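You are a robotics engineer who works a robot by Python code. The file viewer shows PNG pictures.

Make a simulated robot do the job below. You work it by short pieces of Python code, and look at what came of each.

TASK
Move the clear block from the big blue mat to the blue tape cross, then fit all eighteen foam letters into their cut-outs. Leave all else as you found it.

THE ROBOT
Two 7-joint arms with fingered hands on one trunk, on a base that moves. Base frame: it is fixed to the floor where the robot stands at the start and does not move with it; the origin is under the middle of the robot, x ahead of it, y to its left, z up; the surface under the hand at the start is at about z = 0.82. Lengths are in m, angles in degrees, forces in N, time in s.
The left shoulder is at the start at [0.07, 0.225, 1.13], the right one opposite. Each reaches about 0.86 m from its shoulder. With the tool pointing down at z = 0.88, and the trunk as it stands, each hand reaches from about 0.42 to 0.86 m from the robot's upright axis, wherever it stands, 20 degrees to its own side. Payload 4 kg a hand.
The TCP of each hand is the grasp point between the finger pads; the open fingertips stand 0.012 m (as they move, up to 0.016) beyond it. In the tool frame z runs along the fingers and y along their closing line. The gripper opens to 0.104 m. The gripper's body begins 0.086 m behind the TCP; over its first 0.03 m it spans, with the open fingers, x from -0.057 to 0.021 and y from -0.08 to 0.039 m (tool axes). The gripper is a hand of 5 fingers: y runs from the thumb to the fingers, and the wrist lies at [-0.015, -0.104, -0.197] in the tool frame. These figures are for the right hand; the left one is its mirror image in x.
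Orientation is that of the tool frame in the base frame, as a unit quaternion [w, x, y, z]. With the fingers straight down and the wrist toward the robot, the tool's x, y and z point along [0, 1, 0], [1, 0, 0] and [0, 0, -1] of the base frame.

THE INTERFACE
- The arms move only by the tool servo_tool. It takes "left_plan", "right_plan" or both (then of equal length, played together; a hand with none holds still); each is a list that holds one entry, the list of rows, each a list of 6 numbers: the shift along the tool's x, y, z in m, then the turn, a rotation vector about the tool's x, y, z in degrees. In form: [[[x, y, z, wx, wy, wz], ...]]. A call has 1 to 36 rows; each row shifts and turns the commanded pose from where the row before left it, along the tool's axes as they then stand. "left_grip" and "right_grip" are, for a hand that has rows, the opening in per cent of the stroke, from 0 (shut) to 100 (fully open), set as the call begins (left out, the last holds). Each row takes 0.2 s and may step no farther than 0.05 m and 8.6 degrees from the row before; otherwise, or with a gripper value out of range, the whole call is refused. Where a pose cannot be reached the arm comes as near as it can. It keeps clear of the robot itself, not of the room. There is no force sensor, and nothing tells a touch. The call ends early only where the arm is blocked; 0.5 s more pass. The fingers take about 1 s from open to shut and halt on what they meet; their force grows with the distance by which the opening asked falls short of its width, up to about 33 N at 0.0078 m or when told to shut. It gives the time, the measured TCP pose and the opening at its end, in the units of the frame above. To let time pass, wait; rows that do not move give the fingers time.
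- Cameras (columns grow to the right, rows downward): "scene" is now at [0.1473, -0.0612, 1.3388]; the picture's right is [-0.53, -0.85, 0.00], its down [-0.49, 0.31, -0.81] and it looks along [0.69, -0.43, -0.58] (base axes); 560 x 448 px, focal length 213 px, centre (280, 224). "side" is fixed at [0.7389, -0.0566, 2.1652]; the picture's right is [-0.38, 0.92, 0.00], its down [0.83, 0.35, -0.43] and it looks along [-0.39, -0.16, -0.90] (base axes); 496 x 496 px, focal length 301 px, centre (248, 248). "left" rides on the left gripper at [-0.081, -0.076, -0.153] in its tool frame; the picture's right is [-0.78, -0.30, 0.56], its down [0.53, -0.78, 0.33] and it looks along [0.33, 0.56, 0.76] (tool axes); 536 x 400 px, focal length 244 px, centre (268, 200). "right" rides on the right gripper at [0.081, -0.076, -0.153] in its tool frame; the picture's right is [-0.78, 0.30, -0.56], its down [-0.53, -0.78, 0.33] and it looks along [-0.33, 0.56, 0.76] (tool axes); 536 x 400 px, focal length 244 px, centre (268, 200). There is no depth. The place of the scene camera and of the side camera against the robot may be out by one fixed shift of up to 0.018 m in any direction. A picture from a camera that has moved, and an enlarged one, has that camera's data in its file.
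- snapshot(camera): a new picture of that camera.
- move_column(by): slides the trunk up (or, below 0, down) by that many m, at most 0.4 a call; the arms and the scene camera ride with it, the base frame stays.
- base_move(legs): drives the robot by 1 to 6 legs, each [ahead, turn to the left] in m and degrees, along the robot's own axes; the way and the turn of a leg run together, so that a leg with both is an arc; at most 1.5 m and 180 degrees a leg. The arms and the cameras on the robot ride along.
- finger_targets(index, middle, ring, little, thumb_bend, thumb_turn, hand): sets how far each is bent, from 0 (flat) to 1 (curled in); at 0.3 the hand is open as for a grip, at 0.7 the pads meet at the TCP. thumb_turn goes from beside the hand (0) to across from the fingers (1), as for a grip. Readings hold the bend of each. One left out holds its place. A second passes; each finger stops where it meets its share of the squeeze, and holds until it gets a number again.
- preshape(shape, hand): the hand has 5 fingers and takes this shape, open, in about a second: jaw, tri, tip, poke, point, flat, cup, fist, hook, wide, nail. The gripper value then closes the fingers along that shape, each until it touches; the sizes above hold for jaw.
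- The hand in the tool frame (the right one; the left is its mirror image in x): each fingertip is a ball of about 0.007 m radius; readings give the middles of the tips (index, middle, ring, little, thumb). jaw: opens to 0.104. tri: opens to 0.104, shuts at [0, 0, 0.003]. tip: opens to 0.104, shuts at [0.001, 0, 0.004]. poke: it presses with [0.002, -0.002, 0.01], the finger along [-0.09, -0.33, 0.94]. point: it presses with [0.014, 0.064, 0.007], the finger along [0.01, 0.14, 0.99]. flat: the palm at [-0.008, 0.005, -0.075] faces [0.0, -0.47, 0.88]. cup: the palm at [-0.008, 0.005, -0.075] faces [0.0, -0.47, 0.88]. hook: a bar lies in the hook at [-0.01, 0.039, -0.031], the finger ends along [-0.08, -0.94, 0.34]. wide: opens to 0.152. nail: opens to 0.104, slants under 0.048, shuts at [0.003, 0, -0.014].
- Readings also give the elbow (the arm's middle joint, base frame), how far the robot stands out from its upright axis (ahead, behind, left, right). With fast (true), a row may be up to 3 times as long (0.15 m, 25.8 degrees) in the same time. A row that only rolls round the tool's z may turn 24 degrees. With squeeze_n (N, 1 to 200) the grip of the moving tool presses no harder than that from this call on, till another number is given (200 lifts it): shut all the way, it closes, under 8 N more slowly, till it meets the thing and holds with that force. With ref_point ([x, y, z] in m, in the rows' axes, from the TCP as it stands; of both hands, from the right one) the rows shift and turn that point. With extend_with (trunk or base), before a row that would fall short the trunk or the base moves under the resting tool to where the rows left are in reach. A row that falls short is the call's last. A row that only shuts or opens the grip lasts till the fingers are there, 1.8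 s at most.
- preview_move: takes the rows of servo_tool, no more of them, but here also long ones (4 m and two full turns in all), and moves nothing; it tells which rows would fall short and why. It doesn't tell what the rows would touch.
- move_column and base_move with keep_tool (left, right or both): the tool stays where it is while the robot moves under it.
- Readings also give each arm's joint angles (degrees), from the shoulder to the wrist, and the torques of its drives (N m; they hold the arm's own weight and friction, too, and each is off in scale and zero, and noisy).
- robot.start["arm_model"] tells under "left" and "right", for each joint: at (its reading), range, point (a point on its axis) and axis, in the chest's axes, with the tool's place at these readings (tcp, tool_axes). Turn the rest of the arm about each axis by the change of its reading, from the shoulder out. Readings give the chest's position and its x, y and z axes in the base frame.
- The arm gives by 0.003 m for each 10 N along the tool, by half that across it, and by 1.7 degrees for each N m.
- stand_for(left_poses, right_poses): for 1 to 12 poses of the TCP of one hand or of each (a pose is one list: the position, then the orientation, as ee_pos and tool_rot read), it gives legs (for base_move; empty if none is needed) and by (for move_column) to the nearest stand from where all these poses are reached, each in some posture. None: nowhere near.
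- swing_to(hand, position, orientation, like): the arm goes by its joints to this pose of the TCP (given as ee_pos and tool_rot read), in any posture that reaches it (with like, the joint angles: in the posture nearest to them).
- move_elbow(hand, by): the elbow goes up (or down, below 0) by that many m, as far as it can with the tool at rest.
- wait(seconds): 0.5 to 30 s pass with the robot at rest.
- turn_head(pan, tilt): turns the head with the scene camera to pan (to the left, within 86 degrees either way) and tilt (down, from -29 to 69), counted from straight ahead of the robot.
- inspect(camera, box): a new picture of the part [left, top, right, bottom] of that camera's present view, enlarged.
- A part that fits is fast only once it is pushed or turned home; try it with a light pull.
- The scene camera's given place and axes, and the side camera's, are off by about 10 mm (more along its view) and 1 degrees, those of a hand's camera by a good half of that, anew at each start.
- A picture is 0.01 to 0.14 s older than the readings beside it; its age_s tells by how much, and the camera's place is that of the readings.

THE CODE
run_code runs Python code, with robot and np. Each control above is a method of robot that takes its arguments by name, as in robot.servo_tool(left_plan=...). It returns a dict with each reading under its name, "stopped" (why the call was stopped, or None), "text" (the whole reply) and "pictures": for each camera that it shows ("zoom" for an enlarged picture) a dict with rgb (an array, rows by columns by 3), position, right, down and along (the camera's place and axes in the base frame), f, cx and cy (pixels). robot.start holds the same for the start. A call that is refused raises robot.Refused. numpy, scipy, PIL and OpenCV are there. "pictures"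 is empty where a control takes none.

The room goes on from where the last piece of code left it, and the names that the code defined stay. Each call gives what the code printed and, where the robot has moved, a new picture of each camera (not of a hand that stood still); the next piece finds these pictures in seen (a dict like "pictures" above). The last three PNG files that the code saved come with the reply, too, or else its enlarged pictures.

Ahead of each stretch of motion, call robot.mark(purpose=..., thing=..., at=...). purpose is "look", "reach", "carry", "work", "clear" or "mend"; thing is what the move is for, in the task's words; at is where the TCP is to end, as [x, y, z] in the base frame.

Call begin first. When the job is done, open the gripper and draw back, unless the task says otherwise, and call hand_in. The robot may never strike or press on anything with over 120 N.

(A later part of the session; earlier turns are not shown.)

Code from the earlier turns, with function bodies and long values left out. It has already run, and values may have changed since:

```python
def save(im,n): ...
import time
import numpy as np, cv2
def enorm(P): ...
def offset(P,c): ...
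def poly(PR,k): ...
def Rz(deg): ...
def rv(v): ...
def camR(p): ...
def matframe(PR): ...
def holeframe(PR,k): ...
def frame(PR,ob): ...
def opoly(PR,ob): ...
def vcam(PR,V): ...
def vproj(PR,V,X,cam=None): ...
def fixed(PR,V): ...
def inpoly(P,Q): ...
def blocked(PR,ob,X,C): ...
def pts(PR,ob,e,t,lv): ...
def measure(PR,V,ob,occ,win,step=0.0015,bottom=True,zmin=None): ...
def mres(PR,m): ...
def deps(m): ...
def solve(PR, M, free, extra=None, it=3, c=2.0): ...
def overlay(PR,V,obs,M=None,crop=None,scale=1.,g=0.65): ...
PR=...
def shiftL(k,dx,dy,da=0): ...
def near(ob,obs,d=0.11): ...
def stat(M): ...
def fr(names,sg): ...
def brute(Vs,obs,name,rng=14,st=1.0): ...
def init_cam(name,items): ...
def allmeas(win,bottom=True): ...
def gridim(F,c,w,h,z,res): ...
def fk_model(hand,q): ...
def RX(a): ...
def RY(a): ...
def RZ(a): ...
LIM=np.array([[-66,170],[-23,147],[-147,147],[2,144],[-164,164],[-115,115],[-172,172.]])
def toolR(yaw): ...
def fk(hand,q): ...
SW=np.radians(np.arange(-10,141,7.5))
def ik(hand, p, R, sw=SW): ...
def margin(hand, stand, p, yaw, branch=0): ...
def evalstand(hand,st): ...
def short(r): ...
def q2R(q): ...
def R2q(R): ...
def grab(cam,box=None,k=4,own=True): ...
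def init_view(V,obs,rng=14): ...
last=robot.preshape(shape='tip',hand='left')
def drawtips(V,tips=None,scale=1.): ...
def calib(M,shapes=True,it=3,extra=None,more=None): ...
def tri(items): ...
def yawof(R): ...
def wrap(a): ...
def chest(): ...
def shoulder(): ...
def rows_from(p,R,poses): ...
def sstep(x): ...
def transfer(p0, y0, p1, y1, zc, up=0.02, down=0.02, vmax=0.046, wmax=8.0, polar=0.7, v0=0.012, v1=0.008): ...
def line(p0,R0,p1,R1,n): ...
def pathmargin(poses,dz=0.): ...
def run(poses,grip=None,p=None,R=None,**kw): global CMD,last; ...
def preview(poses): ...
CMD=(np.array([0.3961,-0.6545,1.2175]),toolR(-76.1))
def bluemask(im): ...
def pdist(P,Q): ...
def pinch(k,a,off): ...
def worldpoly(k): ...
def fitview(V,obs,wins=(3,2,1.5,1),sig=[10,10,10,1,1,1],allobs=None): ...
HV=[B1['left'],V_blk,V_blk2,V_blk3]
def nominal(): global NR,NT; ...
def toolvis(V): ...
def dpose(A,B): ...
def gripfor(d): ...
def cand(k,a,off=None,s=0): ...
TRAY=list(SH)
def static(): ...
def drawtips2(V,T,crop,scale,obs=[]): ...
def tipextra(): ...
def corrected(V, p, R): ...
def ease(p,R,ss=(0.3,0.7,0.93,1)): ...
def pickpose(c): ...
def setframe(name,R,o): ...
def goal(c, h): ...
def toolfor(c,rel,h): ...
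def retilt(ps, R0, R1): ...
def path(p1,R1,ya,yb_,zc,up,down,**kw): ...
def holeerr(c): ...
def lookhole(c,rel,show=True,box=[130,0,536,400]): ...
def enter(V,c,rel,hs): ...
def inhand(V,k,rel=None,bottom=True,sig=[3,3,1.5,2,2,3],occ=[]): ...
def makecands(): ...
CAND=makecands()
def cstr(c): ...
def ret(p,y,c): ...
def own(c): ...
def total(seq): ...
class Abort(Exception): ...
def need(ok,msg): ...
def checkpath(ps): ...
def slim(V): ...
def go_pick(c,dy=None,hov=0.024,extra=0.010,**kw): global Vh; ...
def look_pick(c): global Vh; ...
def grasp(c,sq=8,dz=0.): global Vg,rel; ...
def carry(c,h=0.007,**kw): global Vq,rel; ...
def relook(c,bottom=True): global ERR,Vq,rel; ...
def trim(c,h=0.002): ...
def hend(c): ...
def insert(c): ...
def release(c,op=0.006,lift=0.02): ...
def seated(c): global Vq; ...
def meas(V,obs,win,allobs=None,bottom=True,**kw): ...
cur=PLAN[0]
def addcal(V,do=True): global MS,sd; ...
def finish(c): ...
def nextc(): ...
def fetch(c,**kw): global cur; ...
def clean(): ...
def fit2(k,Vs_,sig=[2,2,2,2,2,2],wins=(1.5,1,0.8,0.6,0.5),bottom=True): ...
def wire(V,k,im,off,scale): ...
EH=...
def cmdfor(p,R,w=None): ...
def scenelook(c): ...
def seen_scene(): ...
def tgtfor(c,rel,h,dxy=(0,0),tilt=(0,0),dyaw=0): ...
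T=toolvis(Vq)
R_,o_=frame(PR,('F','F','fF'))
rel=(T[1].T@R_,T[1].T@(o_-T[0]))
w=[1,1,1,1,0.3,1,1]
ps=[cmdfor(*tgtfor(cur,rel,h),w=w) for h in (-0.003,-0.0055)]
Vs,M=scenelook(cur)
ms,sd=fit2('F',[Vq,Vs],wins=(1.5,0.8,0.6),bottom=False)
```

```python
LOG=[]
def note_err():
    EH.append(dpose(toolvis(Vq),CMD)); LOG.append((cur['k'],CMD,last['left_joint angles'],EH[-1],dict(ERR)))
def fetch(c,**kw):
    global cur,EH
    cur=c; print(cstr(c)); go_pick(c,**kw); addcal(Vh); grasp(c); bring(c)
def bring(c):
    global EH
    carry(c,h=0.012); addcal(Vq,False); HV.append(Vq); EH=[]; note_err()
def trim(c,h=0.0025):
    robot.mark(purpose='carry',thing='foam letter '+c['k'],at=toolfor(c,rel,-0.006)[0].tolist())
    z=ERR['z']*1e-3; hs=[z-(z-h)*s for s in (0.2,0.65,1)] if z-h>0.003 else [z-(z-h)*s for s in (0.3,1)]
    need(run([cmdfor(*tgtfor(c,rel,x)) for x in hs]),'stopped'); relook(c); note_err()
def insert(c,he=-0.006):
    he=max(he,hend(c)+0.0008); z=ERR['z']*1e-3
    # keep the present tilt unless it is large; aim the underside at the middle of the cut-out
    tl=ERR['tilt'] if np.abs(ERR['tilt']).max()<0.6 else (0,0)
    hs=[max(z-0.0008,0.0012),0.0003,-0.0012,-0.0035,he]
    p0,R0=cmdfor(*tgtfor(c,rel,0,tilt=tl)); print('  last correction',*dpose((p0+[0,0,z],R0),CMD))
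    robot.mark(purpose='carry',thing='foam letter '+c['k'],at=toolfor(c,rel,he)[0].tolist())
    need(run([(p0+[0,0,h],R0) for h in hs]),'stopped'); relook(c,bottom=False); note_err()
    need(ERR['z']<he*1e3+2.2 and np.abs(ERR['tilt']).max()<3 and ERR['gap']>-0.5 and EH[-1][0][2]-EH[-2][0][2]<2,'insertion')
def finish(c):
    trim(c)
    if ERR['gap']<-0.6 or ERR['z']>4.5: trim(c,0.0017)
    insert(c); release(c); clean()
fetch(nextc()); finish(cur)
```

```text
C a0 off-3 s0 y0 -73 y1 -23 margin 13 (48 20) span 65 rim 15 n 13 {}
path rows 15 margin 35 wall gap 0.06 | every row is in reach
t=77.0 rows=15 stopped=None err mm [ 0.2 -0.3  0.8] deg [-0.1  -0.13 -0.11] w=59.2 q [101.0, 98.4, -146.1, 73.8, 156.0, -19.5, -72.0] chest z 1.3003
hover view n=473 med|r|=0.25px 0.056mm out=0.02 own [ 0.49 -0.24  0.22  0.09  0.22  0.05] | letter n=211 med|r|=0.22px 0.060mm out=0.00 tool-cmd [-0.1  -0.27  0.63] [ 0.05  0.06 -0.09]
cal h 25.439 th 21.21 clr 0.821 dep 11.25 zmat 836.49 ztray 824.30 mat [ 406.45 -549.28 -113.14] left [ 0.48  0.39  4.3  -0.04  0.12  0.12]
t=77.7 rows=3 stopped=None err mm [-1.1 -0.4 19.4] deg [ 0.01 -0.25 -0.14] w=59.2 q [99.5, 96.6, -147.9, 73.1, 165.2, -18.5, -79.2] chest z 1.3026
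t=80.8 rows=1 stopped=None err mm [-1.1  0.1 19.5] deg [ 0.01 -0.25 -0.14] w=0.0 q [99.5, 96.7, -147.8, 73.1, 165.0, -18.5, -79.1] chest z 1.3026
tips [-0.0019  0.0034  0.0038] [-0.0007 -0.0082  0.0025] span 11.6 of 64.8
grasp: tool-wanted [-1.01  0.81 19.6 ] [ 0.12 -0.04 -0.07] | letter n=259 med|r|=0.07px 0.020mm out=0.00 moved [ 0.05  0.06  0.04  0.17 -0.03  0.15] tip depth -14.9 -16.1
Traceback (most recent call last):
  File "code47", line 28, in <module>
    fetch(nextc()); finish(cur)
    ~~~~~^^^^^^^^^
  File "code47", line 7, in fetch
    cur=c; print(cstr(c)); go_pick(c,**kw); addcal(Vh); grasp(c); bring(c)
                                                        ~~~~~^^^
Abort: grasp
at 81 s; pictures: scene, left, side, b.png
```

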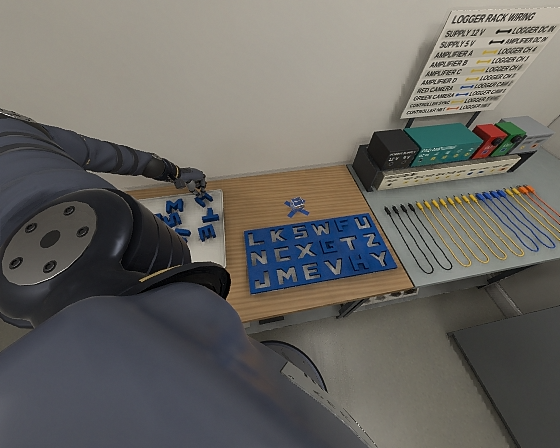

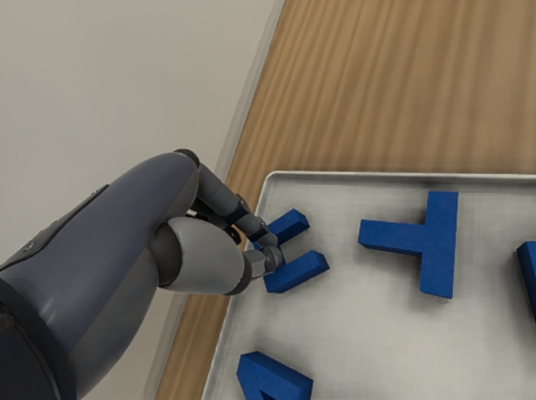

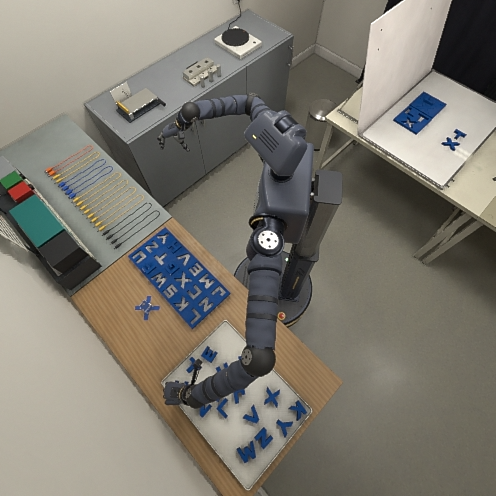

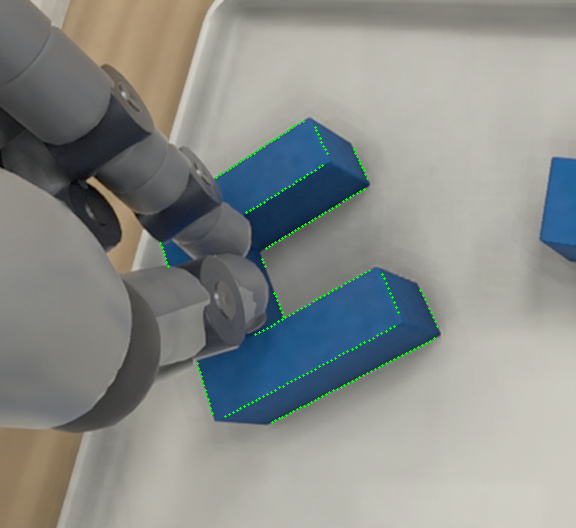

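```python
TRAY.append('C')
print(last['text'])
def postures(p,R,sw=SW):
    c,Rc=chest(); q,E,ok,W=ik('left',(p-c)@Rc,Rc.T@R,sw)
    for s_,qq,e in zip(sw,q,E):
        m=np.minimum(qq-LIM[:,0],LIM[:,1]-qq).min(-1)
        print('sw %4.0f'%np.degrees(s_),'elbow z %.3f'%(e[2]+c[2]),qq[0].round(0),m.round(0))
pp,yp=pickpose(cur); postures(pp,toolR(yp))
```

```text
time: 80.8
left_ee_pos: [0.8303, -0.3104, 0.8634]
left_tool_rot: [0.0, 0.989, 0.149, 0.002]
left_width: 0.0
left_shape: tip
left_bend: [0.69, 0.93, 0.95, 0.96, 0.7, 1.0]
left_fingertips: [[-0.0019, 0.0034, 0.0038], [0.0091, -0.0041, -0.0471], [0.0253, -0.0074, -0.0547], [0.0371, -0.0075, -0.0617], [-0.0007, -0.0082, 0.0025]]
left_joint angles: [99.5, 96.7, -147.8, 73.1, 165.0, -18.5, -79.1]
left_joint torques: [3.56, -2.52, 5.7, -1.5, 0.21, 0.24, 0.02]
left_elbow: [0.6466, -0.0617, 1.2829]
right_ee_pos: [-0.0579, -0.7413, 1.1157]
right_tool_rot: [0.001, 0.993, 0.122, 0.0]
right_width: 0.1036
right_shape: jaw
right_bend: [0.3, 0.3, 0.3, 0.3, 0.3, 0.97]
right_fingertips: [[0.0054, 0.0583, 0.0029], [-0.011, 0.0597, 0.0033], [-0.0281, 0.0595, 0.0004], [-0.0428, 0.0569, -0.0191], [0.0, -0.0591, 0.002]]
right_joint angles: [53.0, 61.0, -42.3, 116.6, -125.6, 83.4, -136.5]
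right_joint torques: [10.74, 5.34, 6.78, 1.57, -0.61, -0.62, 0.26]
right_elbow: [-0.3427, -0.4813, 1.2101]
left joints allow a turn about the tool's z of: [0.0, -10.0]
trunk travel left (down, up): [-0.796, 0.144]
robot x, y, heading: [0.0998, -0.1512, -76.1]
stands out: [0.612, 0.27, 0.735, 0.586]
chest position: [0.0985, -0.1497, 1.3026]
chest axes: [[0.2398, -0.9708, -0.0001], [0.9708, 0.2398, -0.0001], [0.0001, -0.0001, 1.0]]
head pan, tilt: [42.1, 55.0]
sw  -10 elbow z 1.023 [ 16.  25.  75.  70.  27. -86. -73.] [29. 11.]
sw   -2 elbow z 1.021 [ 11.  26.  70.  70.  32. -84. -69.] [31. 16.]
sw    5 elbow z 1.021 [  7.  27.  66.  70.  38. -81. -65.] [34. 22.]
sw   12 elbow z 1.024 [  3.  29.  62.  70.  43. -78. -62.] [37. 27.]
sw   20 elbow z 1.030 [ -1.  31.  57.  70.  49. -75. -59.] [40. 33.]
sw   28 elbow z 1.037 [ -5.  34.  53.  70.  54. -72. -56.] [43. 38.]
sw   35 elbow z 1.047 [ -9.  36.  49.  70.  59. -68. -53.] [47. 43.]
sw   42 elbow z 1.059 [-13.  39.  46.  70.  64. -64. -51.] [51. 43.]
sw   50 elbow z 1.073 [-17.  42.  42.  70.  69. -60. -49.] [49. 41.]
sw   58 elbow z 1.088 [-21.  45.  38.  70.  75. -56. -47.] [45. 39.]
sw   65 elbow z 1.105 [-24.  49.  34.  70.  80. -52. -46.] [42. 38.]
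sw   72 elbow z 1.123 [-28.  52.  31.  70.  86. -47. -45.] [38. 37.]
sw   80 elbow z 1.141 [-31.  56.  27.  70.  92. -43. -45.] [35. 35.]
sw   88 elbow z 1.160 [-35.  60.  24.  70.  98. -39. -46.] [31. 31.]
sw   95 elbow z 1.179 [-38.  63.  21.  70. 105. -34. -47.] [28. 28.]
sw  102 elbow z 1.198 [-41.  67.  17.  70. 114. -30. -50.] [25. 25.]
sw  110 elbow z 1.217 [-44.  71.  14.  70. 124. -26. -55.] [22. 22.]
sw  118 elbow z 1.234 [-47.  75.  11.  70. 136. -23. -61.] [19. 19.]
sw  125 elbow z 1.250 [-50.  79.   7.  70. 151. -20. -71.] [13. 16.]
sw  132 elbow z 1.265 [-53.  84.   4.  70. 169. -19. -83.] [-5. 13.]
sw  140 elbow z 1.278 [ -55.   88.   -1.   70. -172.  -19.  -97.] [-8. 11.]
at 81 s; pictures: none, as the robot has not moved
```

```python
r=robot.preview_move(left_plan=[[[0,0,0,0,0,0]]]); print({k:v for k,v in r.items() if k not in('pictures',)})
print(np.array(last['left_ee_pos'])+q2R(last['left_tool_rot'])@np.array(last['left_fingertips'][0]))
r=robot.preview_move(left_plan=[[[0,0,0.02,0,0,0]]]); print(r['text'])
def swivel(q):
    p,R,E,W=fk('left',q); S=np.array([0.07,0.225,0]); a=(W-S)/np.linalg.norm(W-S); dn=np.array([0,0,-1.])+a*a[2]; dn/=np.linalg.norm(dn); out=np.cross(a,dn); return np.degrees(np.arctan2((E-S)@out,(E-S)@dn))
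for q in [[74.3,36.6,-48,109.1,52.7,-105,51.7],[30.6,55.4,-59,122.4,30.2,-58.4,40.7],[38.1,59.1,-59.7,79,76.9,-33.4,-13.4],[80.1,120.8,-135.8,112,143.6,-18.2,-98.4],[35.8,50.6,-63.9,105.7,44.2,-45.9,17.5],[123.5,125.2,-133.7,47,125.4,-48.8,-73.8],[69.9,35.8,-107.5,99.4,33.6,-37.7,56.6],[76.2,140.1,-145.4,115,-23.6,-26.2,127.9],[70,24.8,-102.2,74.4,41.7,-79.6,118.1],last['left_joint angles']]: print(round(swivel(q)),end=' ')
```

```text
{'stopped': None, 'text': 'every row is in reach\nleft fingertips at the last pose, as now bent (base frame): [[0.829, -0.315, 0.861], [0.837, -0.304, 0.912], [0.852, -0.297, 0.92], [0.863, -0.292, 0.927], [0.827, -0.303, 0.862]]', 'every row is in reach': '', 'left fingertips at the last pose, as now bent (base frame)': [[0.829, -0.315, 0.861], [0.837, -0.304, 0.912], [0.852, -0.297, 0.92], [0.863, -0.292, 0.927], [0.827, -0.303, 0.862]]}
[ 0.8295 -0.3142  0.8596]
left hand would fall short: row 1 (row 1: joint 3, 5 at its end (1 is at the shoulder); short by 0.019 m and 0.0 degrees; another posture of the arm reaches the last pose; with extend_with the robot looks for a place from which the rows are in reach)
left fingertips at the last pose, as now bent (base frame): [[0.829, -0.315, 0.841], [0.837, -0.304, 0.892], [0.852, -0.297, 0.9], [0.863, -0.292, 0.907], [0.827, -0.303, 0.842]]
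59 74 88 134 76 97 98 147 96 132
at 81 s; pictures: scene, side
```

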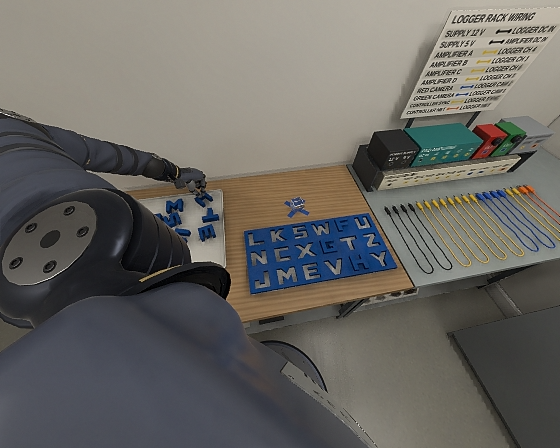

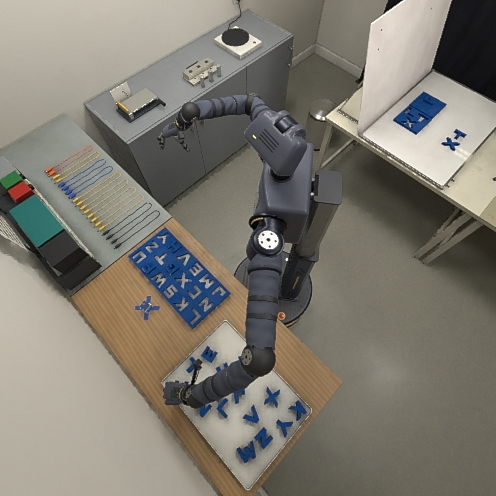

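```python
T=toolvis(Vg); CMD=(T[0]+[0,0,0.0003],CMD[1]); pp,yp=pickpose(cur); print(dpose(T,(pp,toolR(yp))))
robot.mark(purpose='mend',thing='foam letter C',at=pp.tolist())
run([(np.r_[pp[:2],CMD[0][2]],CMD[1])],grip=gripfor(cur['span']+0.010))
print(last['left_fingertips'][0],last['left_fingertips'][4])
look_pick(cur); T=toolvis(Vh); dz=pp[2]-T[0][2]; print(dpose(T,(pp,toolR(yp))))
need(np.linalg.norm((T[0]-pp)[:2])<0.0025 and last['left_fingertips'][0][1]>0.035,'pos')
last=robot.move_column(by=float(dz)); short(last); CMD=(CMD[0]+[0,0,dz],CMD[1])
look_pick(cur); print(dpose(toolvis(Vh),(pp,toolR(yp))))
r=robot.preview_move(left_plan=[[[0,0,0,0,0,0]]]); print(r['text'],CMD[0]+CMD[1]@np.array(last['left_fingertips'][0]))
save(overlay(PR,Vh,[('L','C')],crop=[200,500,650,1000],scale=1.2),'a.png')
```

```text
(array([-1.01,  0.81, 19.6 ]), array([ 0.12, -0.04, -0.07]))
t=81.5 rows=1 stopped=None err mm [ 0.4 -0.6 -0.4] deg [ 0.01 -0.25 -0.14] w=43.8 q [99.4, 96.5, -147.8, 72.9, 165.0, -18.5, -78.9] chest z 1.3026
[0.0003, 0.0339, 0.0048] [-0.0002, -0.0349, 0.0029]
hover view n=464 med|r|=0.20px 0.044mm out=0.02 own [ 1.57 -0.37  0.08  0.13  0.2   0.01] | letter n=208 med|r|=0.17px 0.046mm out=0.00 tool-cmd [-0.21  0.18 -0.08] [ 0.18 -0.1  -0.14]
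(array([-0.21,  0.18, 19.82]), array([ 0.2 , -0.07, -0.05]))
Traceback (most recent call last):
  File "code50", line 7, in <module>
    need(np.linalg.norm((T[0]-pp)[:2])<0.0025 and last['left_fingertips'][0][1]>0.035,'pos')
    ~~~~^^^^^^^^^^^^^^^^^^^^^^^^^^^^^^^^^^^^^^^^^^^^^^^^^^^^^^^^^^^^^^^^^^^^^^^^^^^^^^^^^^^^
Abort: pos
at 82 s; pictures: scene, left, side, 566_zoom.png, 567_zoom.png, 568_zoom.png
```

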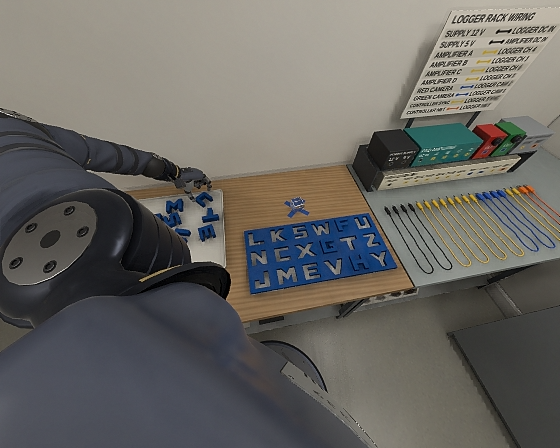

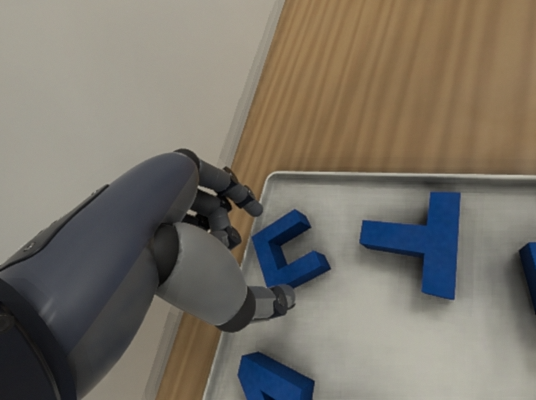

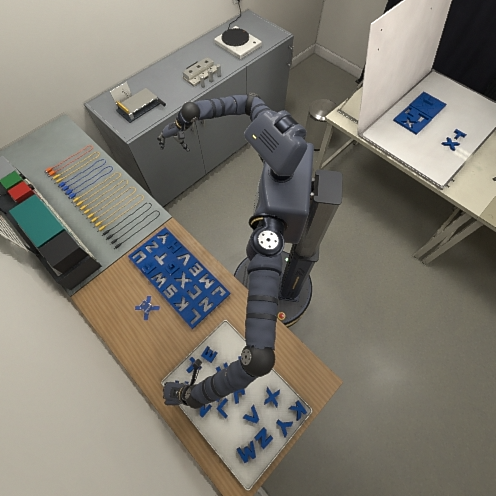

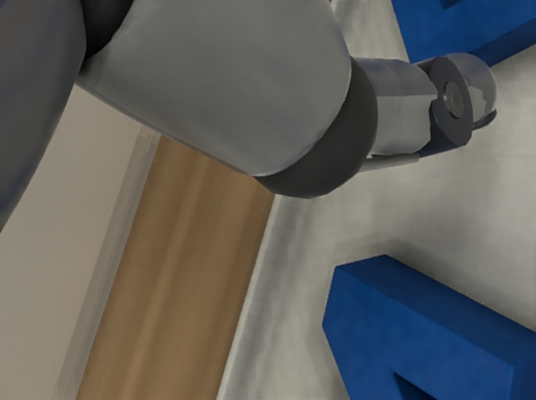

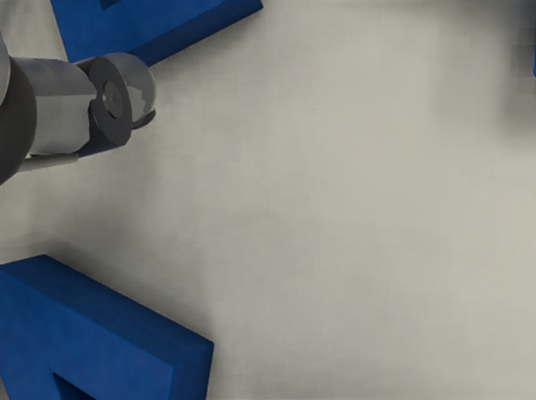

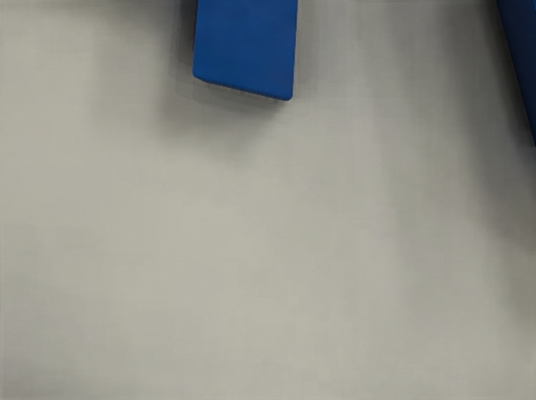

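```python
def grasp(c,sq=8,dz=0.,descend=True):
    global rel,Vg
    k=c['k']; pp,yp=pickpose(c); pp=pp+[0,0,dz]
    robot.mark(purpose='reach',thing='foam letter '+k,at=pp.tolist())
    if descend:
        ps=ease(*corrected(Vh,pp,toolR(yp)),ss=(0.4,0.8,1)); t=preview(ps); need(t.startswith('every row'),t)
        need(run(ps),'stopped'); need(np.abs(np.array(last['left_ee_pos'])-CMD[0]).max()<0.0042,'fell short')
    need(run([CMD],grip=0,squeeze_n=sq),'stopped')
    tp=np.array(last['left_fingertips']); print('tips',tp[0],tp[4],'span %.1f of %.1f'%((tp[0,1]-tp[4,1])*1e3,c['span']*1e3))
    TRAY.remove(k); setframe('f'+k,*frame(PR,('L',k))); f0=PR['f'+k].copy(); me=('F',k,'f'+k)
    Vg=V=grab('left',[130,0,536,400],3)
    M=fitview(V,static()+[me],wins=(2,1.5),sig=[1.,1.,1.,.12,.12,.12]) 
    rel,m,sd=inhand(V,k,occ=near(me,static()))
    print('grasp: tool-wanted',*dpose(toolvis(V),(pp,toolR(yp))),'| letter',stat([m]),'moved',(PR['f'+k]-f0).round(2),'tip depth %.1f %.1f'%tuple(-((tp[[0,4]]-rel[1])@rel[0])[:,2]*1e3))
    q=vproj(PR,V,frame(PR,me)[1]); save(overlay(PR,V,[],[m],crop=[q[0]-220,q[1]-220,q[0]+260,q[1]+220],scale=1.0),'b.png')
    need(abs(tp[0,1]-tp[4,1]-c['span']+0.004)<0.006 and np.abs(PR['f'+k][3:5]).max()<4,'grasp')
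robot.mark(purpose='mend',thing='foam letter C',at=pp.tolist())
last=robot.move_column(by=float(dz)); short(last); CMD=(CMD[0]+[0,0,dz],CMD[1])
look_pick(cur); e=dpose(toolvis(Vh),(pp,toolR(yp))); print(e)
r=robot.preview_move(left_plan=[[[0,0,0,0,0,0]]]); print(r['text'],CMD[0]+CMD[1]@np.array(last['left_fingertips'][0]))
need(np.abs(e[0]).max()<1.8,'pos')
grasp(cur,descend=False); bring(cur)
```

```text
stopped None | time 82.6 | left_ee_pos [0.8307, -0.3106, 0.8444] | left_tool_rot [0.001, 0.989, 0.149, 0.001] | left_width 0.0592 | left_joint angles [99.6, 96.5, -147.8, 72.9, 165.0, -18.7, -78.9] | left_elbow [0.6457, -0.0599, 1.261] | robot x, y, heading [0.0998, -0.1512, -76.1] | chest position [0.0988, -0.1496, 1.283] | 
hover view n=428 med|r|=0.22px 0.047mm out=0.02 own [-0.26  0.07  0.71  0.04  0.13  0.02] | letter n=207 med|r|=0.20px 0.048mm out=0.00 tool-cmd [-0.04 -0.23  0.2 ] [-0.01 -0.07 -0.18]
(array([-0.04, -0.23,  0.28]), array([ 0.01, -0.05, -0.08]))
every row is in reach
left fingertips at the last pose, as now bent (base frame): [[0.842, -0.347, 0.841], [0.838, -0.305, 0.892], [0.852, -0.297, 0.9], [0.863, -0.293, 0.907], [0.819, -0.274, 0.842]] [ 0.8418 -0.3456  0.8411]
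t=83.9 rows=1 stopped=None err mm [-0.4 -0.5 -0.5] deg [-0.12 -0.15 -0.14] w=45.5 q [99.6, 96.5, -147.8, 72.9, 165.0, -18.7, -78.9] chest z 1.283
tips [0.0005 0.0298 0.0046] [ 0.0002 -0.0312  0.0031] span 61.0 of 64.8
grasp: tool-wanted [-0.02 -0.64  0.3 ] [-0.1  -0.04 -0.11] | letter n=290 med|r|=0.14px 0.035mm out=0.00 moved [ 0.45 -1.9   0.18  0.05 -0.1   0.02] tip depth 5.3 4.0
path rows 13 margin 11 wall gap 0.06 | every row is in reach
t=87.4 rows=13 stopped=None err mm [1.2 1.5 0.2] deg [ 0.17 -0.18 -0.23] w=45.5 q [58.0, 56.6, -104.7, 130.3, 22.6, -100.0, 137.2] chest z 1.2816
  view n=1798 med|r|=0.27px 0.070mm out=0.04 | letter n=282 med|r|=0.14px 0.034mm out=0.00 sd [0.07 0.04 0.11 0.1  0.08 0.07] slip [-0.46 -0.36  0.33] [-0.46 -0.41 -0.76]
  ERR xy [-0.26 -0.55] z 11.17 yaw 0.42 tilt [0.5  0.01] gap 0.10 tool-cmd [-0.04  0.8  -0.47] [ 0.37 -0.2  -0.34] tips [0.0005, 0.0298, 0.0046] [-0.0013, -0.0304, 0.0038]
at 87 s; pictures: scene, right, left, side, b.png, a.png
```

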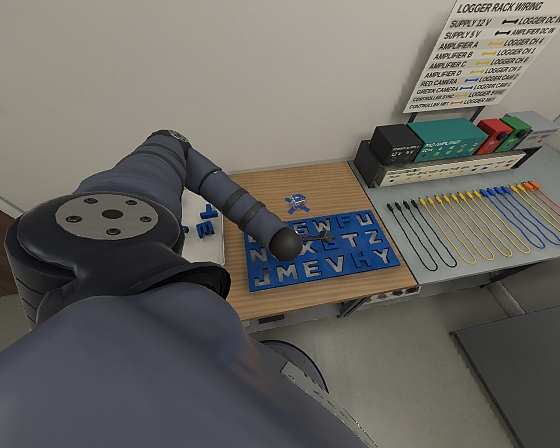

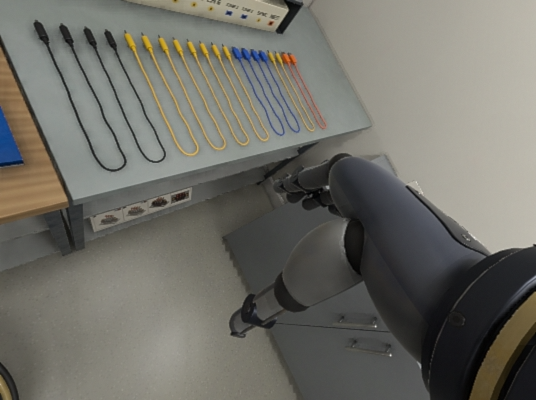

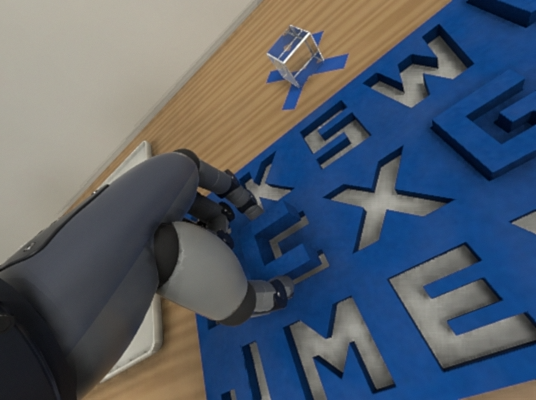

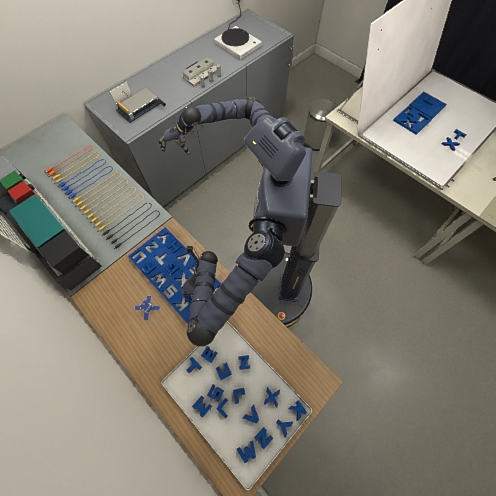

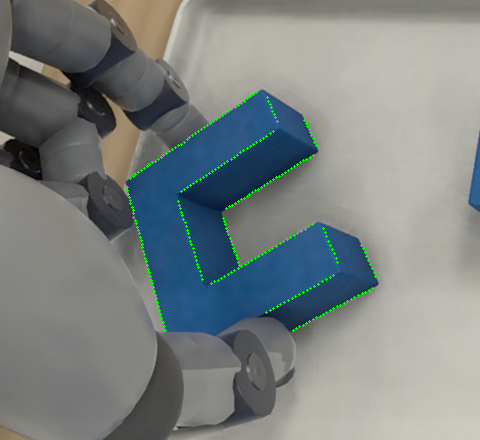

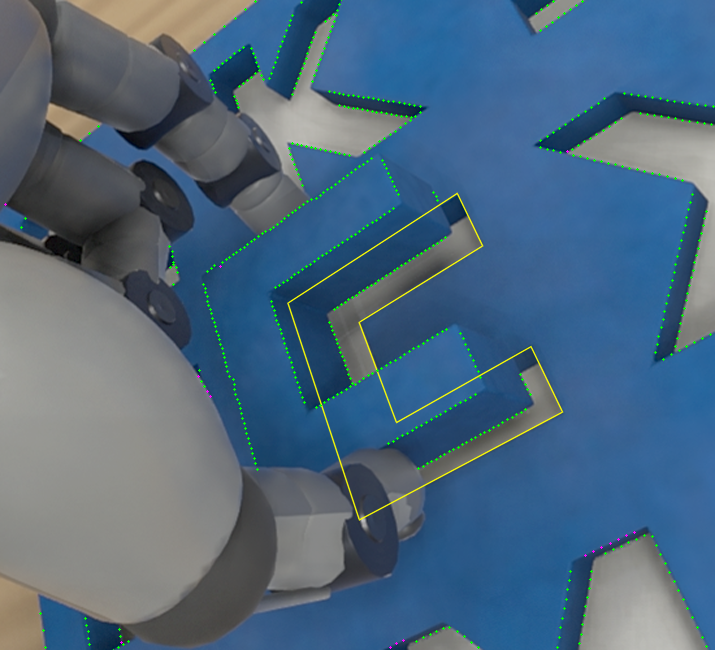

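```python
finish(cur)
```

```text
t=88.4 rows=3 stopped=None err mm [-1.  -0.9 -0.1] deg [ 0.34 -0.14 -0.06] w=45.5 q [57.3, 56.2, -104.6, 128.7, 22.5, -98.6, 137.0] chest z 1.2816
  view n=1746 med|r|=0.28px 0.071mm out=0.05 | letter n=291 med|r|=0.11px 0.026mm out=0.00 sd [0.06 0.04 0.11 0.1  0.08 0.07] slip [-0.14  0.02 -0.14] [ 0.11 -0.06 -0.22]
  ERR xy [1.86 0.16] z 2.67 yaw 0.61 tilt [-0.14  0.04] gap -1.30 tool-cmd [-0.56 -0.86 -0.44] [ 0.47 -0.21  0.05] tips [0.0005, 0.0298, 0.0046] [-0.0013, -0.0304, 0.0038]
t=89.1 rows=2 stopped=None err mm [-1.2 -0.8 -0.8] deg [-0.05  0.24 -0.01] w=45.6 q [57.1, 56.6, -104.9, 129.2, 21.6, -97.9, 137.0] chest z 1.2816
  view n=1759 med|r|=0.27px 0.069mm out=0.05 | letter n=289 med|r|=0.11px 0.028mm out=0.03 sd [0.06 0.04 0.11 0.1  0.08 0.07] slip [0.29 0.04 0.14] [-0.01  0.13  0.45]
  ERR xy [ 0.95 -0.72] z 2.36 yaw -0.37 tilt [-0.25 -0.35] gap -0.30 tool-cmd [-1.43 -1.04  0.31] [ 0.1   0.22 -0.01] tips [0.0005, 0.0298, 0.0046] [-0.0013, -0.0304, 0.0038]
  last correction [0.52 0.25 0.36] [-0.16  0.2   0.41]
t=90.4 rows=5 stopped=None err mm [-0.2 -0.6 -0.3] deg [ 0.24 -0.14  0.16] w=45.6 q [56.2, 56.3, -105.0, 127.7, 21.0, -97.1, 137.5] chest z 1.2816
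  view n=1690 med|r|=0.28px 0.068mm out=0.05 | letter n=204 med|r|=0.13px 0.031mm out=0.00 sd [0.16 0.07 0.24 0.13 0.2  0.08] slip [ 0.04 -0.18 -0.16] [-0.02 -0.35  0.2 ]
  ERR xy [0.08 0.59] z -6.28 yaw -0.02 tilt [-0.21 -0.66] gap 0.22 tool-cmd [-0.25 -0.99 -0.48] [ 0.29 -0.01  0.12] tips [0.0005, 0.0298, 0.0046] [-0.0013, -0.0304, 0.0038]
t=92.5 rows=5 stopped=None err mm [-0.8 -0.4 -0.9] deg [ 0.17 -0.05 -0.  ] w=55.6 q [58.5, 57.3, -104.6, 130.5, 23.1, -98.9, 136.9] chest z 1.2813
SEATED? C n=215 med|r|=0.10px 0.026mm out=0.00 xy [0.6 0.5] z -11.20 yaw -0.04 tilt [-0.05 -0.01] sd [0.14 0.07 0.26 0.15 0.22 0.08]
at 93 s; pictures: scene, left, side, a.png, c.png
```

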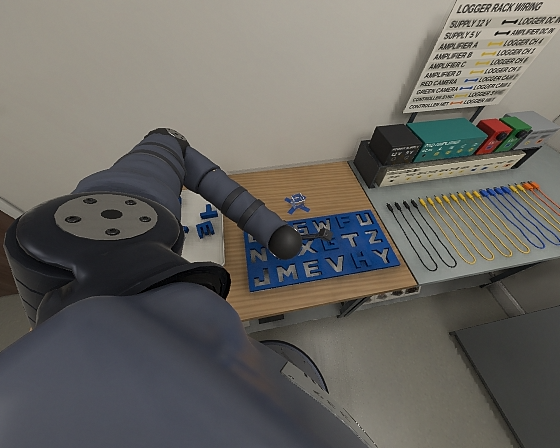

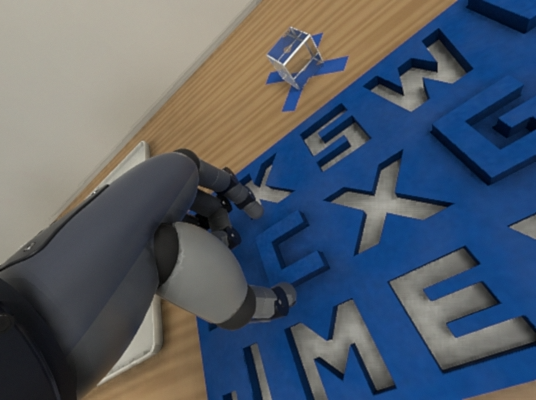

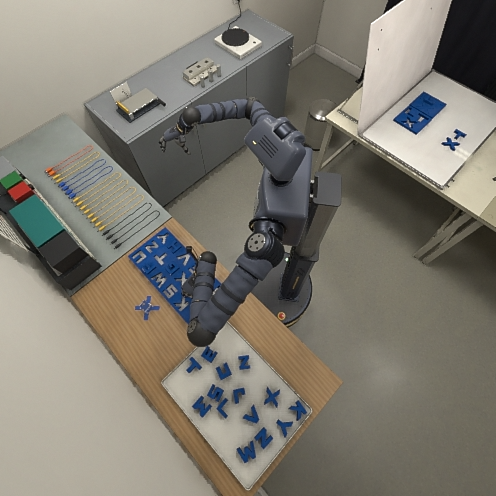

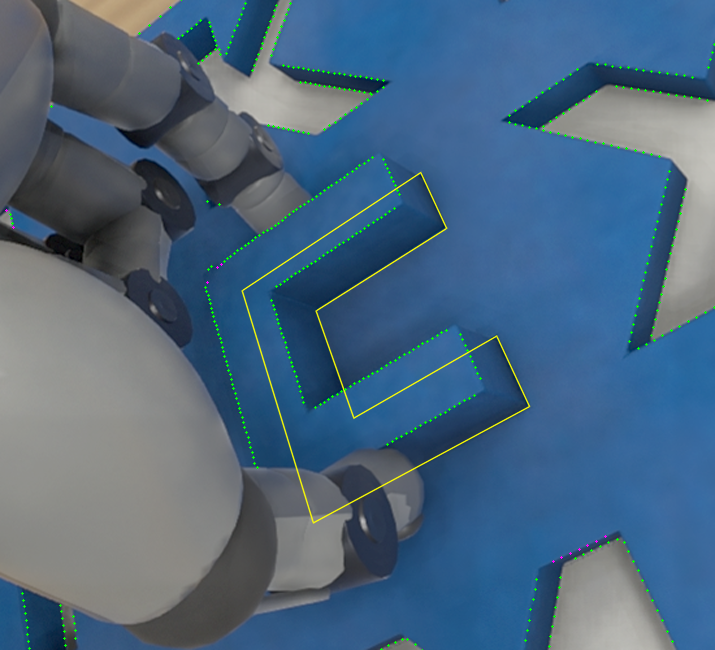

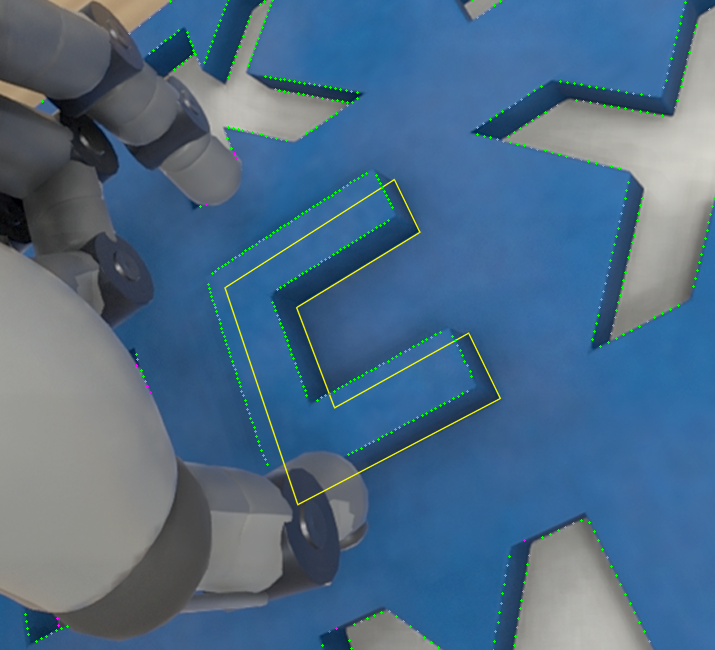

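```python
def decim(ps,n):
    i=np.unique(np.round(np.linspace(0,len(ps)-1,min(n,len(ps))+1)[1:]).astype(int)); return [ps[j] for j in i]
def cycle(c,dy,start=None):
    p,R=start or CMD; y=yawof(R); pp,yp=pickpose(c); yp=y+dy+wrap(yp-y-dy)
    a=transfer(p,y,pp+[0,0,0.024],yp,0.905,up=0.004,down=0.015,vmax=0.048,wmax=8.4,v0=0.018)
    b=transfer(pp,yp,c['pq']+[0,0,0.02],yp+c['y1']-c['y0'],0.905,up=0.022,down=0.015,vmax=0.048,wmax=8.4)
    return a,[(pp-[0,0,0.002],toolR(yp))],b,[(c['pq']-[0,0,0.002],b[-1][1])]
def testcycle(c,dy):
    a,d,b,e=cycle(c,dy); na=min(len(a),int(round(34*len(a)/(len(a)+len(b))))); a2=decim(a,na); b2=decim(b,34-len(a2))
    t=preview(a2+d+b2+e).split('left fingertips')[0].strip(); return t,len(a2),len(a),len(b)
def survey(ks=None,full=False):
    out=[]
    for c in CAND:
        if c['k'] not in TRAY or (ks and c['k'] not in ks): continue
        if any(j in TRAY and v<3 for j,v in c['cl'].items()): continue
        y=yawof(CMD[1]); d=wrap(c['y0']-y)
        for dy in (d,d-360*np.sign(d)):
            if abs(dy)>250: continue
            t,na,la,lb=testcycle(c,dy); ok=t.startswith('every row')
            if ok: out.append((c,dy,la,lb))
            if ok or full: print('OK ' if ok else '-- ',cstr(c),'dy %.0f'%dy,la,lb,'' if ok else '(pick at row %d) '%(na+1)+t[27:130])
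    return out
CAND=makecands(); t0=time.time(); OKS=survey(full=True); print(time.time()-t0,swivel(last['left_joint angles']))
```

```text
OK  W a180 off0 s0 y0 46 y1 -203 margin 27 (41 27) span 46 rim 53 n 35 {} dy 70 18 34 
OK  M a270 off1 s0 y0 -110 y1 -113 margin 8 (18 13) span 71 rim 54 n 16 {} dy -86 14 15 
OK  T a0 off0 s0 y0 159 y1 337 margin 20 (20 29) span 65 rim 39 n 26 {} dy -177 24 25 
--  T a0 off0 s0 y0 159 y1 337 margin 20 (20 29) span 65 rim 39 n 26 {} dy 183 25 25 (pick at row 18)  row 7, 8, 9, 10, 11, 12, 13, 14, 15, 16, 17, 18, 19, 20, 21, 22, 23, 24, 25, 26, 27 (row 7: joint 6, 7
OK  T a180 off0 s0 y0 -21 y1 -203 margin 22 (33 22) span 65 rim 39 n 27 {} dy 3 10 26 
OK  T a270 off0 s0 y0 69 y1 -113 margin 14 (14 52) span 30 rim 21 n 27 {} dy 93 14 26 
OK  L a180 off-18.5 s0 y0 -19 y1 -203 margin 29 (41 42) span 65 rim 82 n 27 {} dy 4 14 26 
OK  S a90 off0 s180 y0 175 y1 247 margin 14 (14 41) span 60 rim 95 n 15 {'M': 3.6} dy -161 22 14 
--  S a90 off0 s180 y0 175 y1 247 margin 14 (14 41) span 60 rim 95 n 15 {'M': 3.6} dy 199 27 14 (pick at row 23)  row 28, 29, 30, 31, 32, 33, 34, 35, 36 (row 28: joint 7 at its end (1 is at the shoulder); short by 0.
OK  S a270 off0 s0 y0 -5 y1 -113 margin 28 (39 41) span 60 rim 95 n 18 {'M': 3.6} dy 19 13 17 
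OK  N a90 off0 s0 y0 66 y1 -293 margin 19 (39 19) span 63 rim 32 n 49 {} dy 89 18 47 
OK  N a90 off0 s180 y0 66 y1 -113 margin 12 (39 19) span 63 rim 32 n 26 {} dy 89 18 25 
OK  N a0 off-18 s180 y0 -24 y1 -203 margin 26 (36 41) span 65 rim 48 n 26 {} dy -1 18 25 
OK  V a180 off0 s0 y0 69 y1 -203 margin 23 (31 48) span 41 rim 110 n 38 {} dy 93 16 36 
OK  J a180 off15.3 s0 y0 -146 y1 -203 margin 15 (17 28) span 65 rim 147 n 15 {} dy -122 18 14 
--  J a180 off15.3 s0 y0 -146 y1 -203 margin 15 (17 28) span 65 rim 147 n 15 {} dy 238 31 14 (pick at row 24)  row 8, 9, 10, 11, 12, 13, 14, 15, 16, 17, 18, 19, 20, 21, 22, 23, 24, 25, 26, 27, 28, 29, 30, 31, 32, 
--  U a270 off-3 s0 y0 139 y1 247 margin 9 (9 40) span 63 rim 106 n 20 {} dy 162 22 19 (pick at row 19)  row 25, 26, 27, 28, 29, 30, 31, 32, 33, 34, 35, 36 (row 25: joint 7 at its end (1 is at the shoulder);
OK  U a270 off-3 s0 y0 139 y1 247 margin 9 (9 40) span 63 rim 106 n 20 {} dy -198 27 19 
OK  U a0 off16.8 s0 y0 -131 y1 -23 margin 21 (21 23) span 65 rim 111 n 20 {} dy -108 16 19 
OK  U a0 off-16.8 s0 y0 -131 y1 -23 margin 22 (22 36) span 65 rim 103 n 19 {} dy -108 16 18 
OK  E a0 off-3 s0 y0 -100 y1 -23 margin 7 (33 13) span 65 rim 18 n 14 {} dy -76 12 13 
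OK  E a90 off0 s0 y0 -10 y1 -293 margin 14 (19 24) span 57 rim 45 n 39 {} dy 14 9 38 
OK  E a270 off0 s0 y0 170 y1 247 margin 15 (28 20) span 57 rim 45 n 14 {} dy -166 23 13 
--  E a270 off0 s0 y0 170 y1 247 margin 15 (28 20) span 57 rim 45 n 14 {} dy 194 26 13 (pick at row 24)  row 7, 8, 9, 10, 11, 12, 13, 14, 15, 16, 17, 18, 19, 20, 21, 22, 23, 24, 25, 26, 27, 28, 29, 30, 31, 3
OK  Y a0 off0 s0 y0 79 y1 -23 margin 14 (33 23) span 52 rim 21 n 28 {} dy 103 18 27 
OK  Y a270 off-14 s0 y0 -11 y1 -113 margin 34 (40 47) span 30 rim 53 n 28 {} dy 13 17 27 
OK  X a0 off0 s180 y0 100 y1 -203 margin 5 (16 45) span 37 rim 55 n 42 {} dy 124 18 40 
--  X a0 off0 s180 y0 100 y1 -203 margin 5 (16 45) span 37 rim 55 n 42 {} dy -236 31 40 (pick at row 16)  row 33, 34, 35, 36 (row 33: joint 1, 2, 5 at its end (1 is at the shoulder); short by 0.009 m and 4.0 
OK  X a180 off0 s0 y0 -80 y1 -203 margin 18 (22 45) span 37 rim 55 n 20 {} dy -56 15 19 
OK  X a180 off0 s180 y0 -80 y1 -23 margin 12 (22 22) span 37 rim 55 n 19 {} dy -56 15 18 
OK  X a270 off0 s0 y0 10 y1 -113 margin 17 (24 29) span 41 rim 47 n 20 {} dy 34 15 19 
OK  X a270 off0 s180 y0 10 y1 -293 margin 12 (24 12) span 41 rim 47 n 42 {} dy 34 15 40 
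OK  Z a0 off0 s0 y0 29 y1 -23 margin 10 (14 29) span 65 rim 33 n 21 {} dy 53 11 20 
OK  Z a180 off0 s180 y0 -151 y1 -23 margin 13 (14 29) span 65 rim 33 n 21 {} dy -127 18 20 
--  Z a180 off0 s180 y0 -151 y1 -23 margin 13 (14 29) span 65 rim 33 n 21 {} dy 233 31 20 (pick at row 22)  row 6, 7, 8, 9, 10, 11, 12, 13, 14, 15, 16, 17, 18, 19, 20, 21, 22, 23, 24, 25, 28, 29, 30, 31, 32, 33
OK  Z a270 off20 s0 y0 -61 y1 -113 margin 26 (26 49) span 59 rim 41 n 21 {} dy -37 12 20 
OK  Z a270 off-20 s0 y0 -61 y1 -113 margin 20 (20 51) span 59 rim 17 n 20 {} dy -37 11 20 
OK  K a270 off0 s0 y0 -31 y1 -113 margin 27 (31 34) span 42 rim -5 n 19 {} dy -8 18 18 
19.114630699157715 94.2792352674704
at 93 s; pictures: scene, side
```

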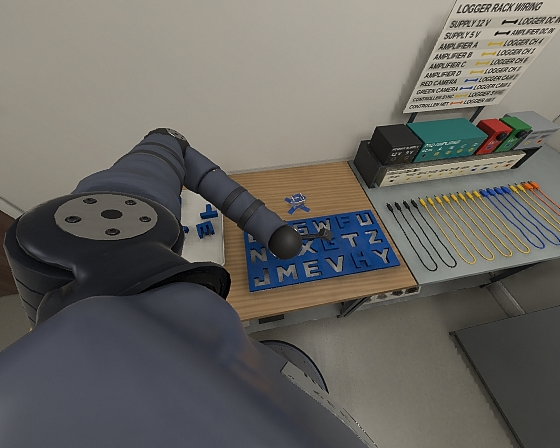

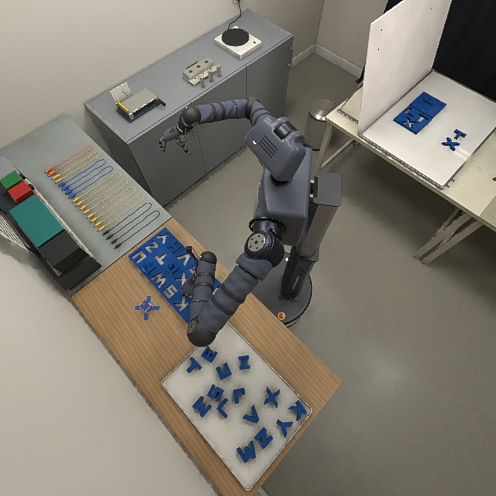

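```python
from scipy.optimize import least_squares
KEY='left fingertips at the last pose, as now bent (base frame)'
def sync(verbose=True):
    global CMD
    rows=[[0.4003,0.0007,-0.0104,0,0,0],[-0.4006,0.0102,-0.0207,0,0,170],[0.0105,0.4004,-0.0301,150,0,0],[0.0008,-0.4002,-0.0003,0,0,80],[0.0202,0.0005,-0.4006,0,160,0]]
    obs=[np.array(robot.preview_move(left_plan=[[r]])[KEY]) for r in rows]; tp=np.array(last['left_fingertips'])
    def f(x):
        p=CMD[0]+x[:3]*1e-3; R=rv(x[3:6])@CMD[1]; t=tp+x[6:].reshape(5,3)*1e-3
        return np.r_[np.concatenate([((p+R@np.array(r[:3])+t@(R@rv(r[3:])).T-o)*1e3/0.29).ravel() for r,o in zip(rows,obs)]),x[6:]/1.0]
    s=least_squares(f,np.zeros(21)); x=s.x
    if verbose: print('sync',x[:3].round(2),x[3:6].round(3),'rms %.2f'%np.sqrt(np.mean(s.fun[:75]**2)),'tip dev %.2f'%np.abs(x[6:]).max())
    CMD=(CMD[0]+x[:3]*1e-3,rv(x[3:6])@CMD[1])
sync(); sync(); print(dpose(toolvis(Vq),CMD))
```

```text
sync [-0.27 -0.39 -0.62] [ 0.132 -0.083 -0.029] rms 0.84 tip dev 1.15
sync [-0. -0. -0.] [ 0.  0. -0.] rms 0.84 tip dev 1.15
(array([-0.21, -1.14, -0.06]), array([0.13, 0.06, 0.15]))
at 93 s; pictures: scene, side
```

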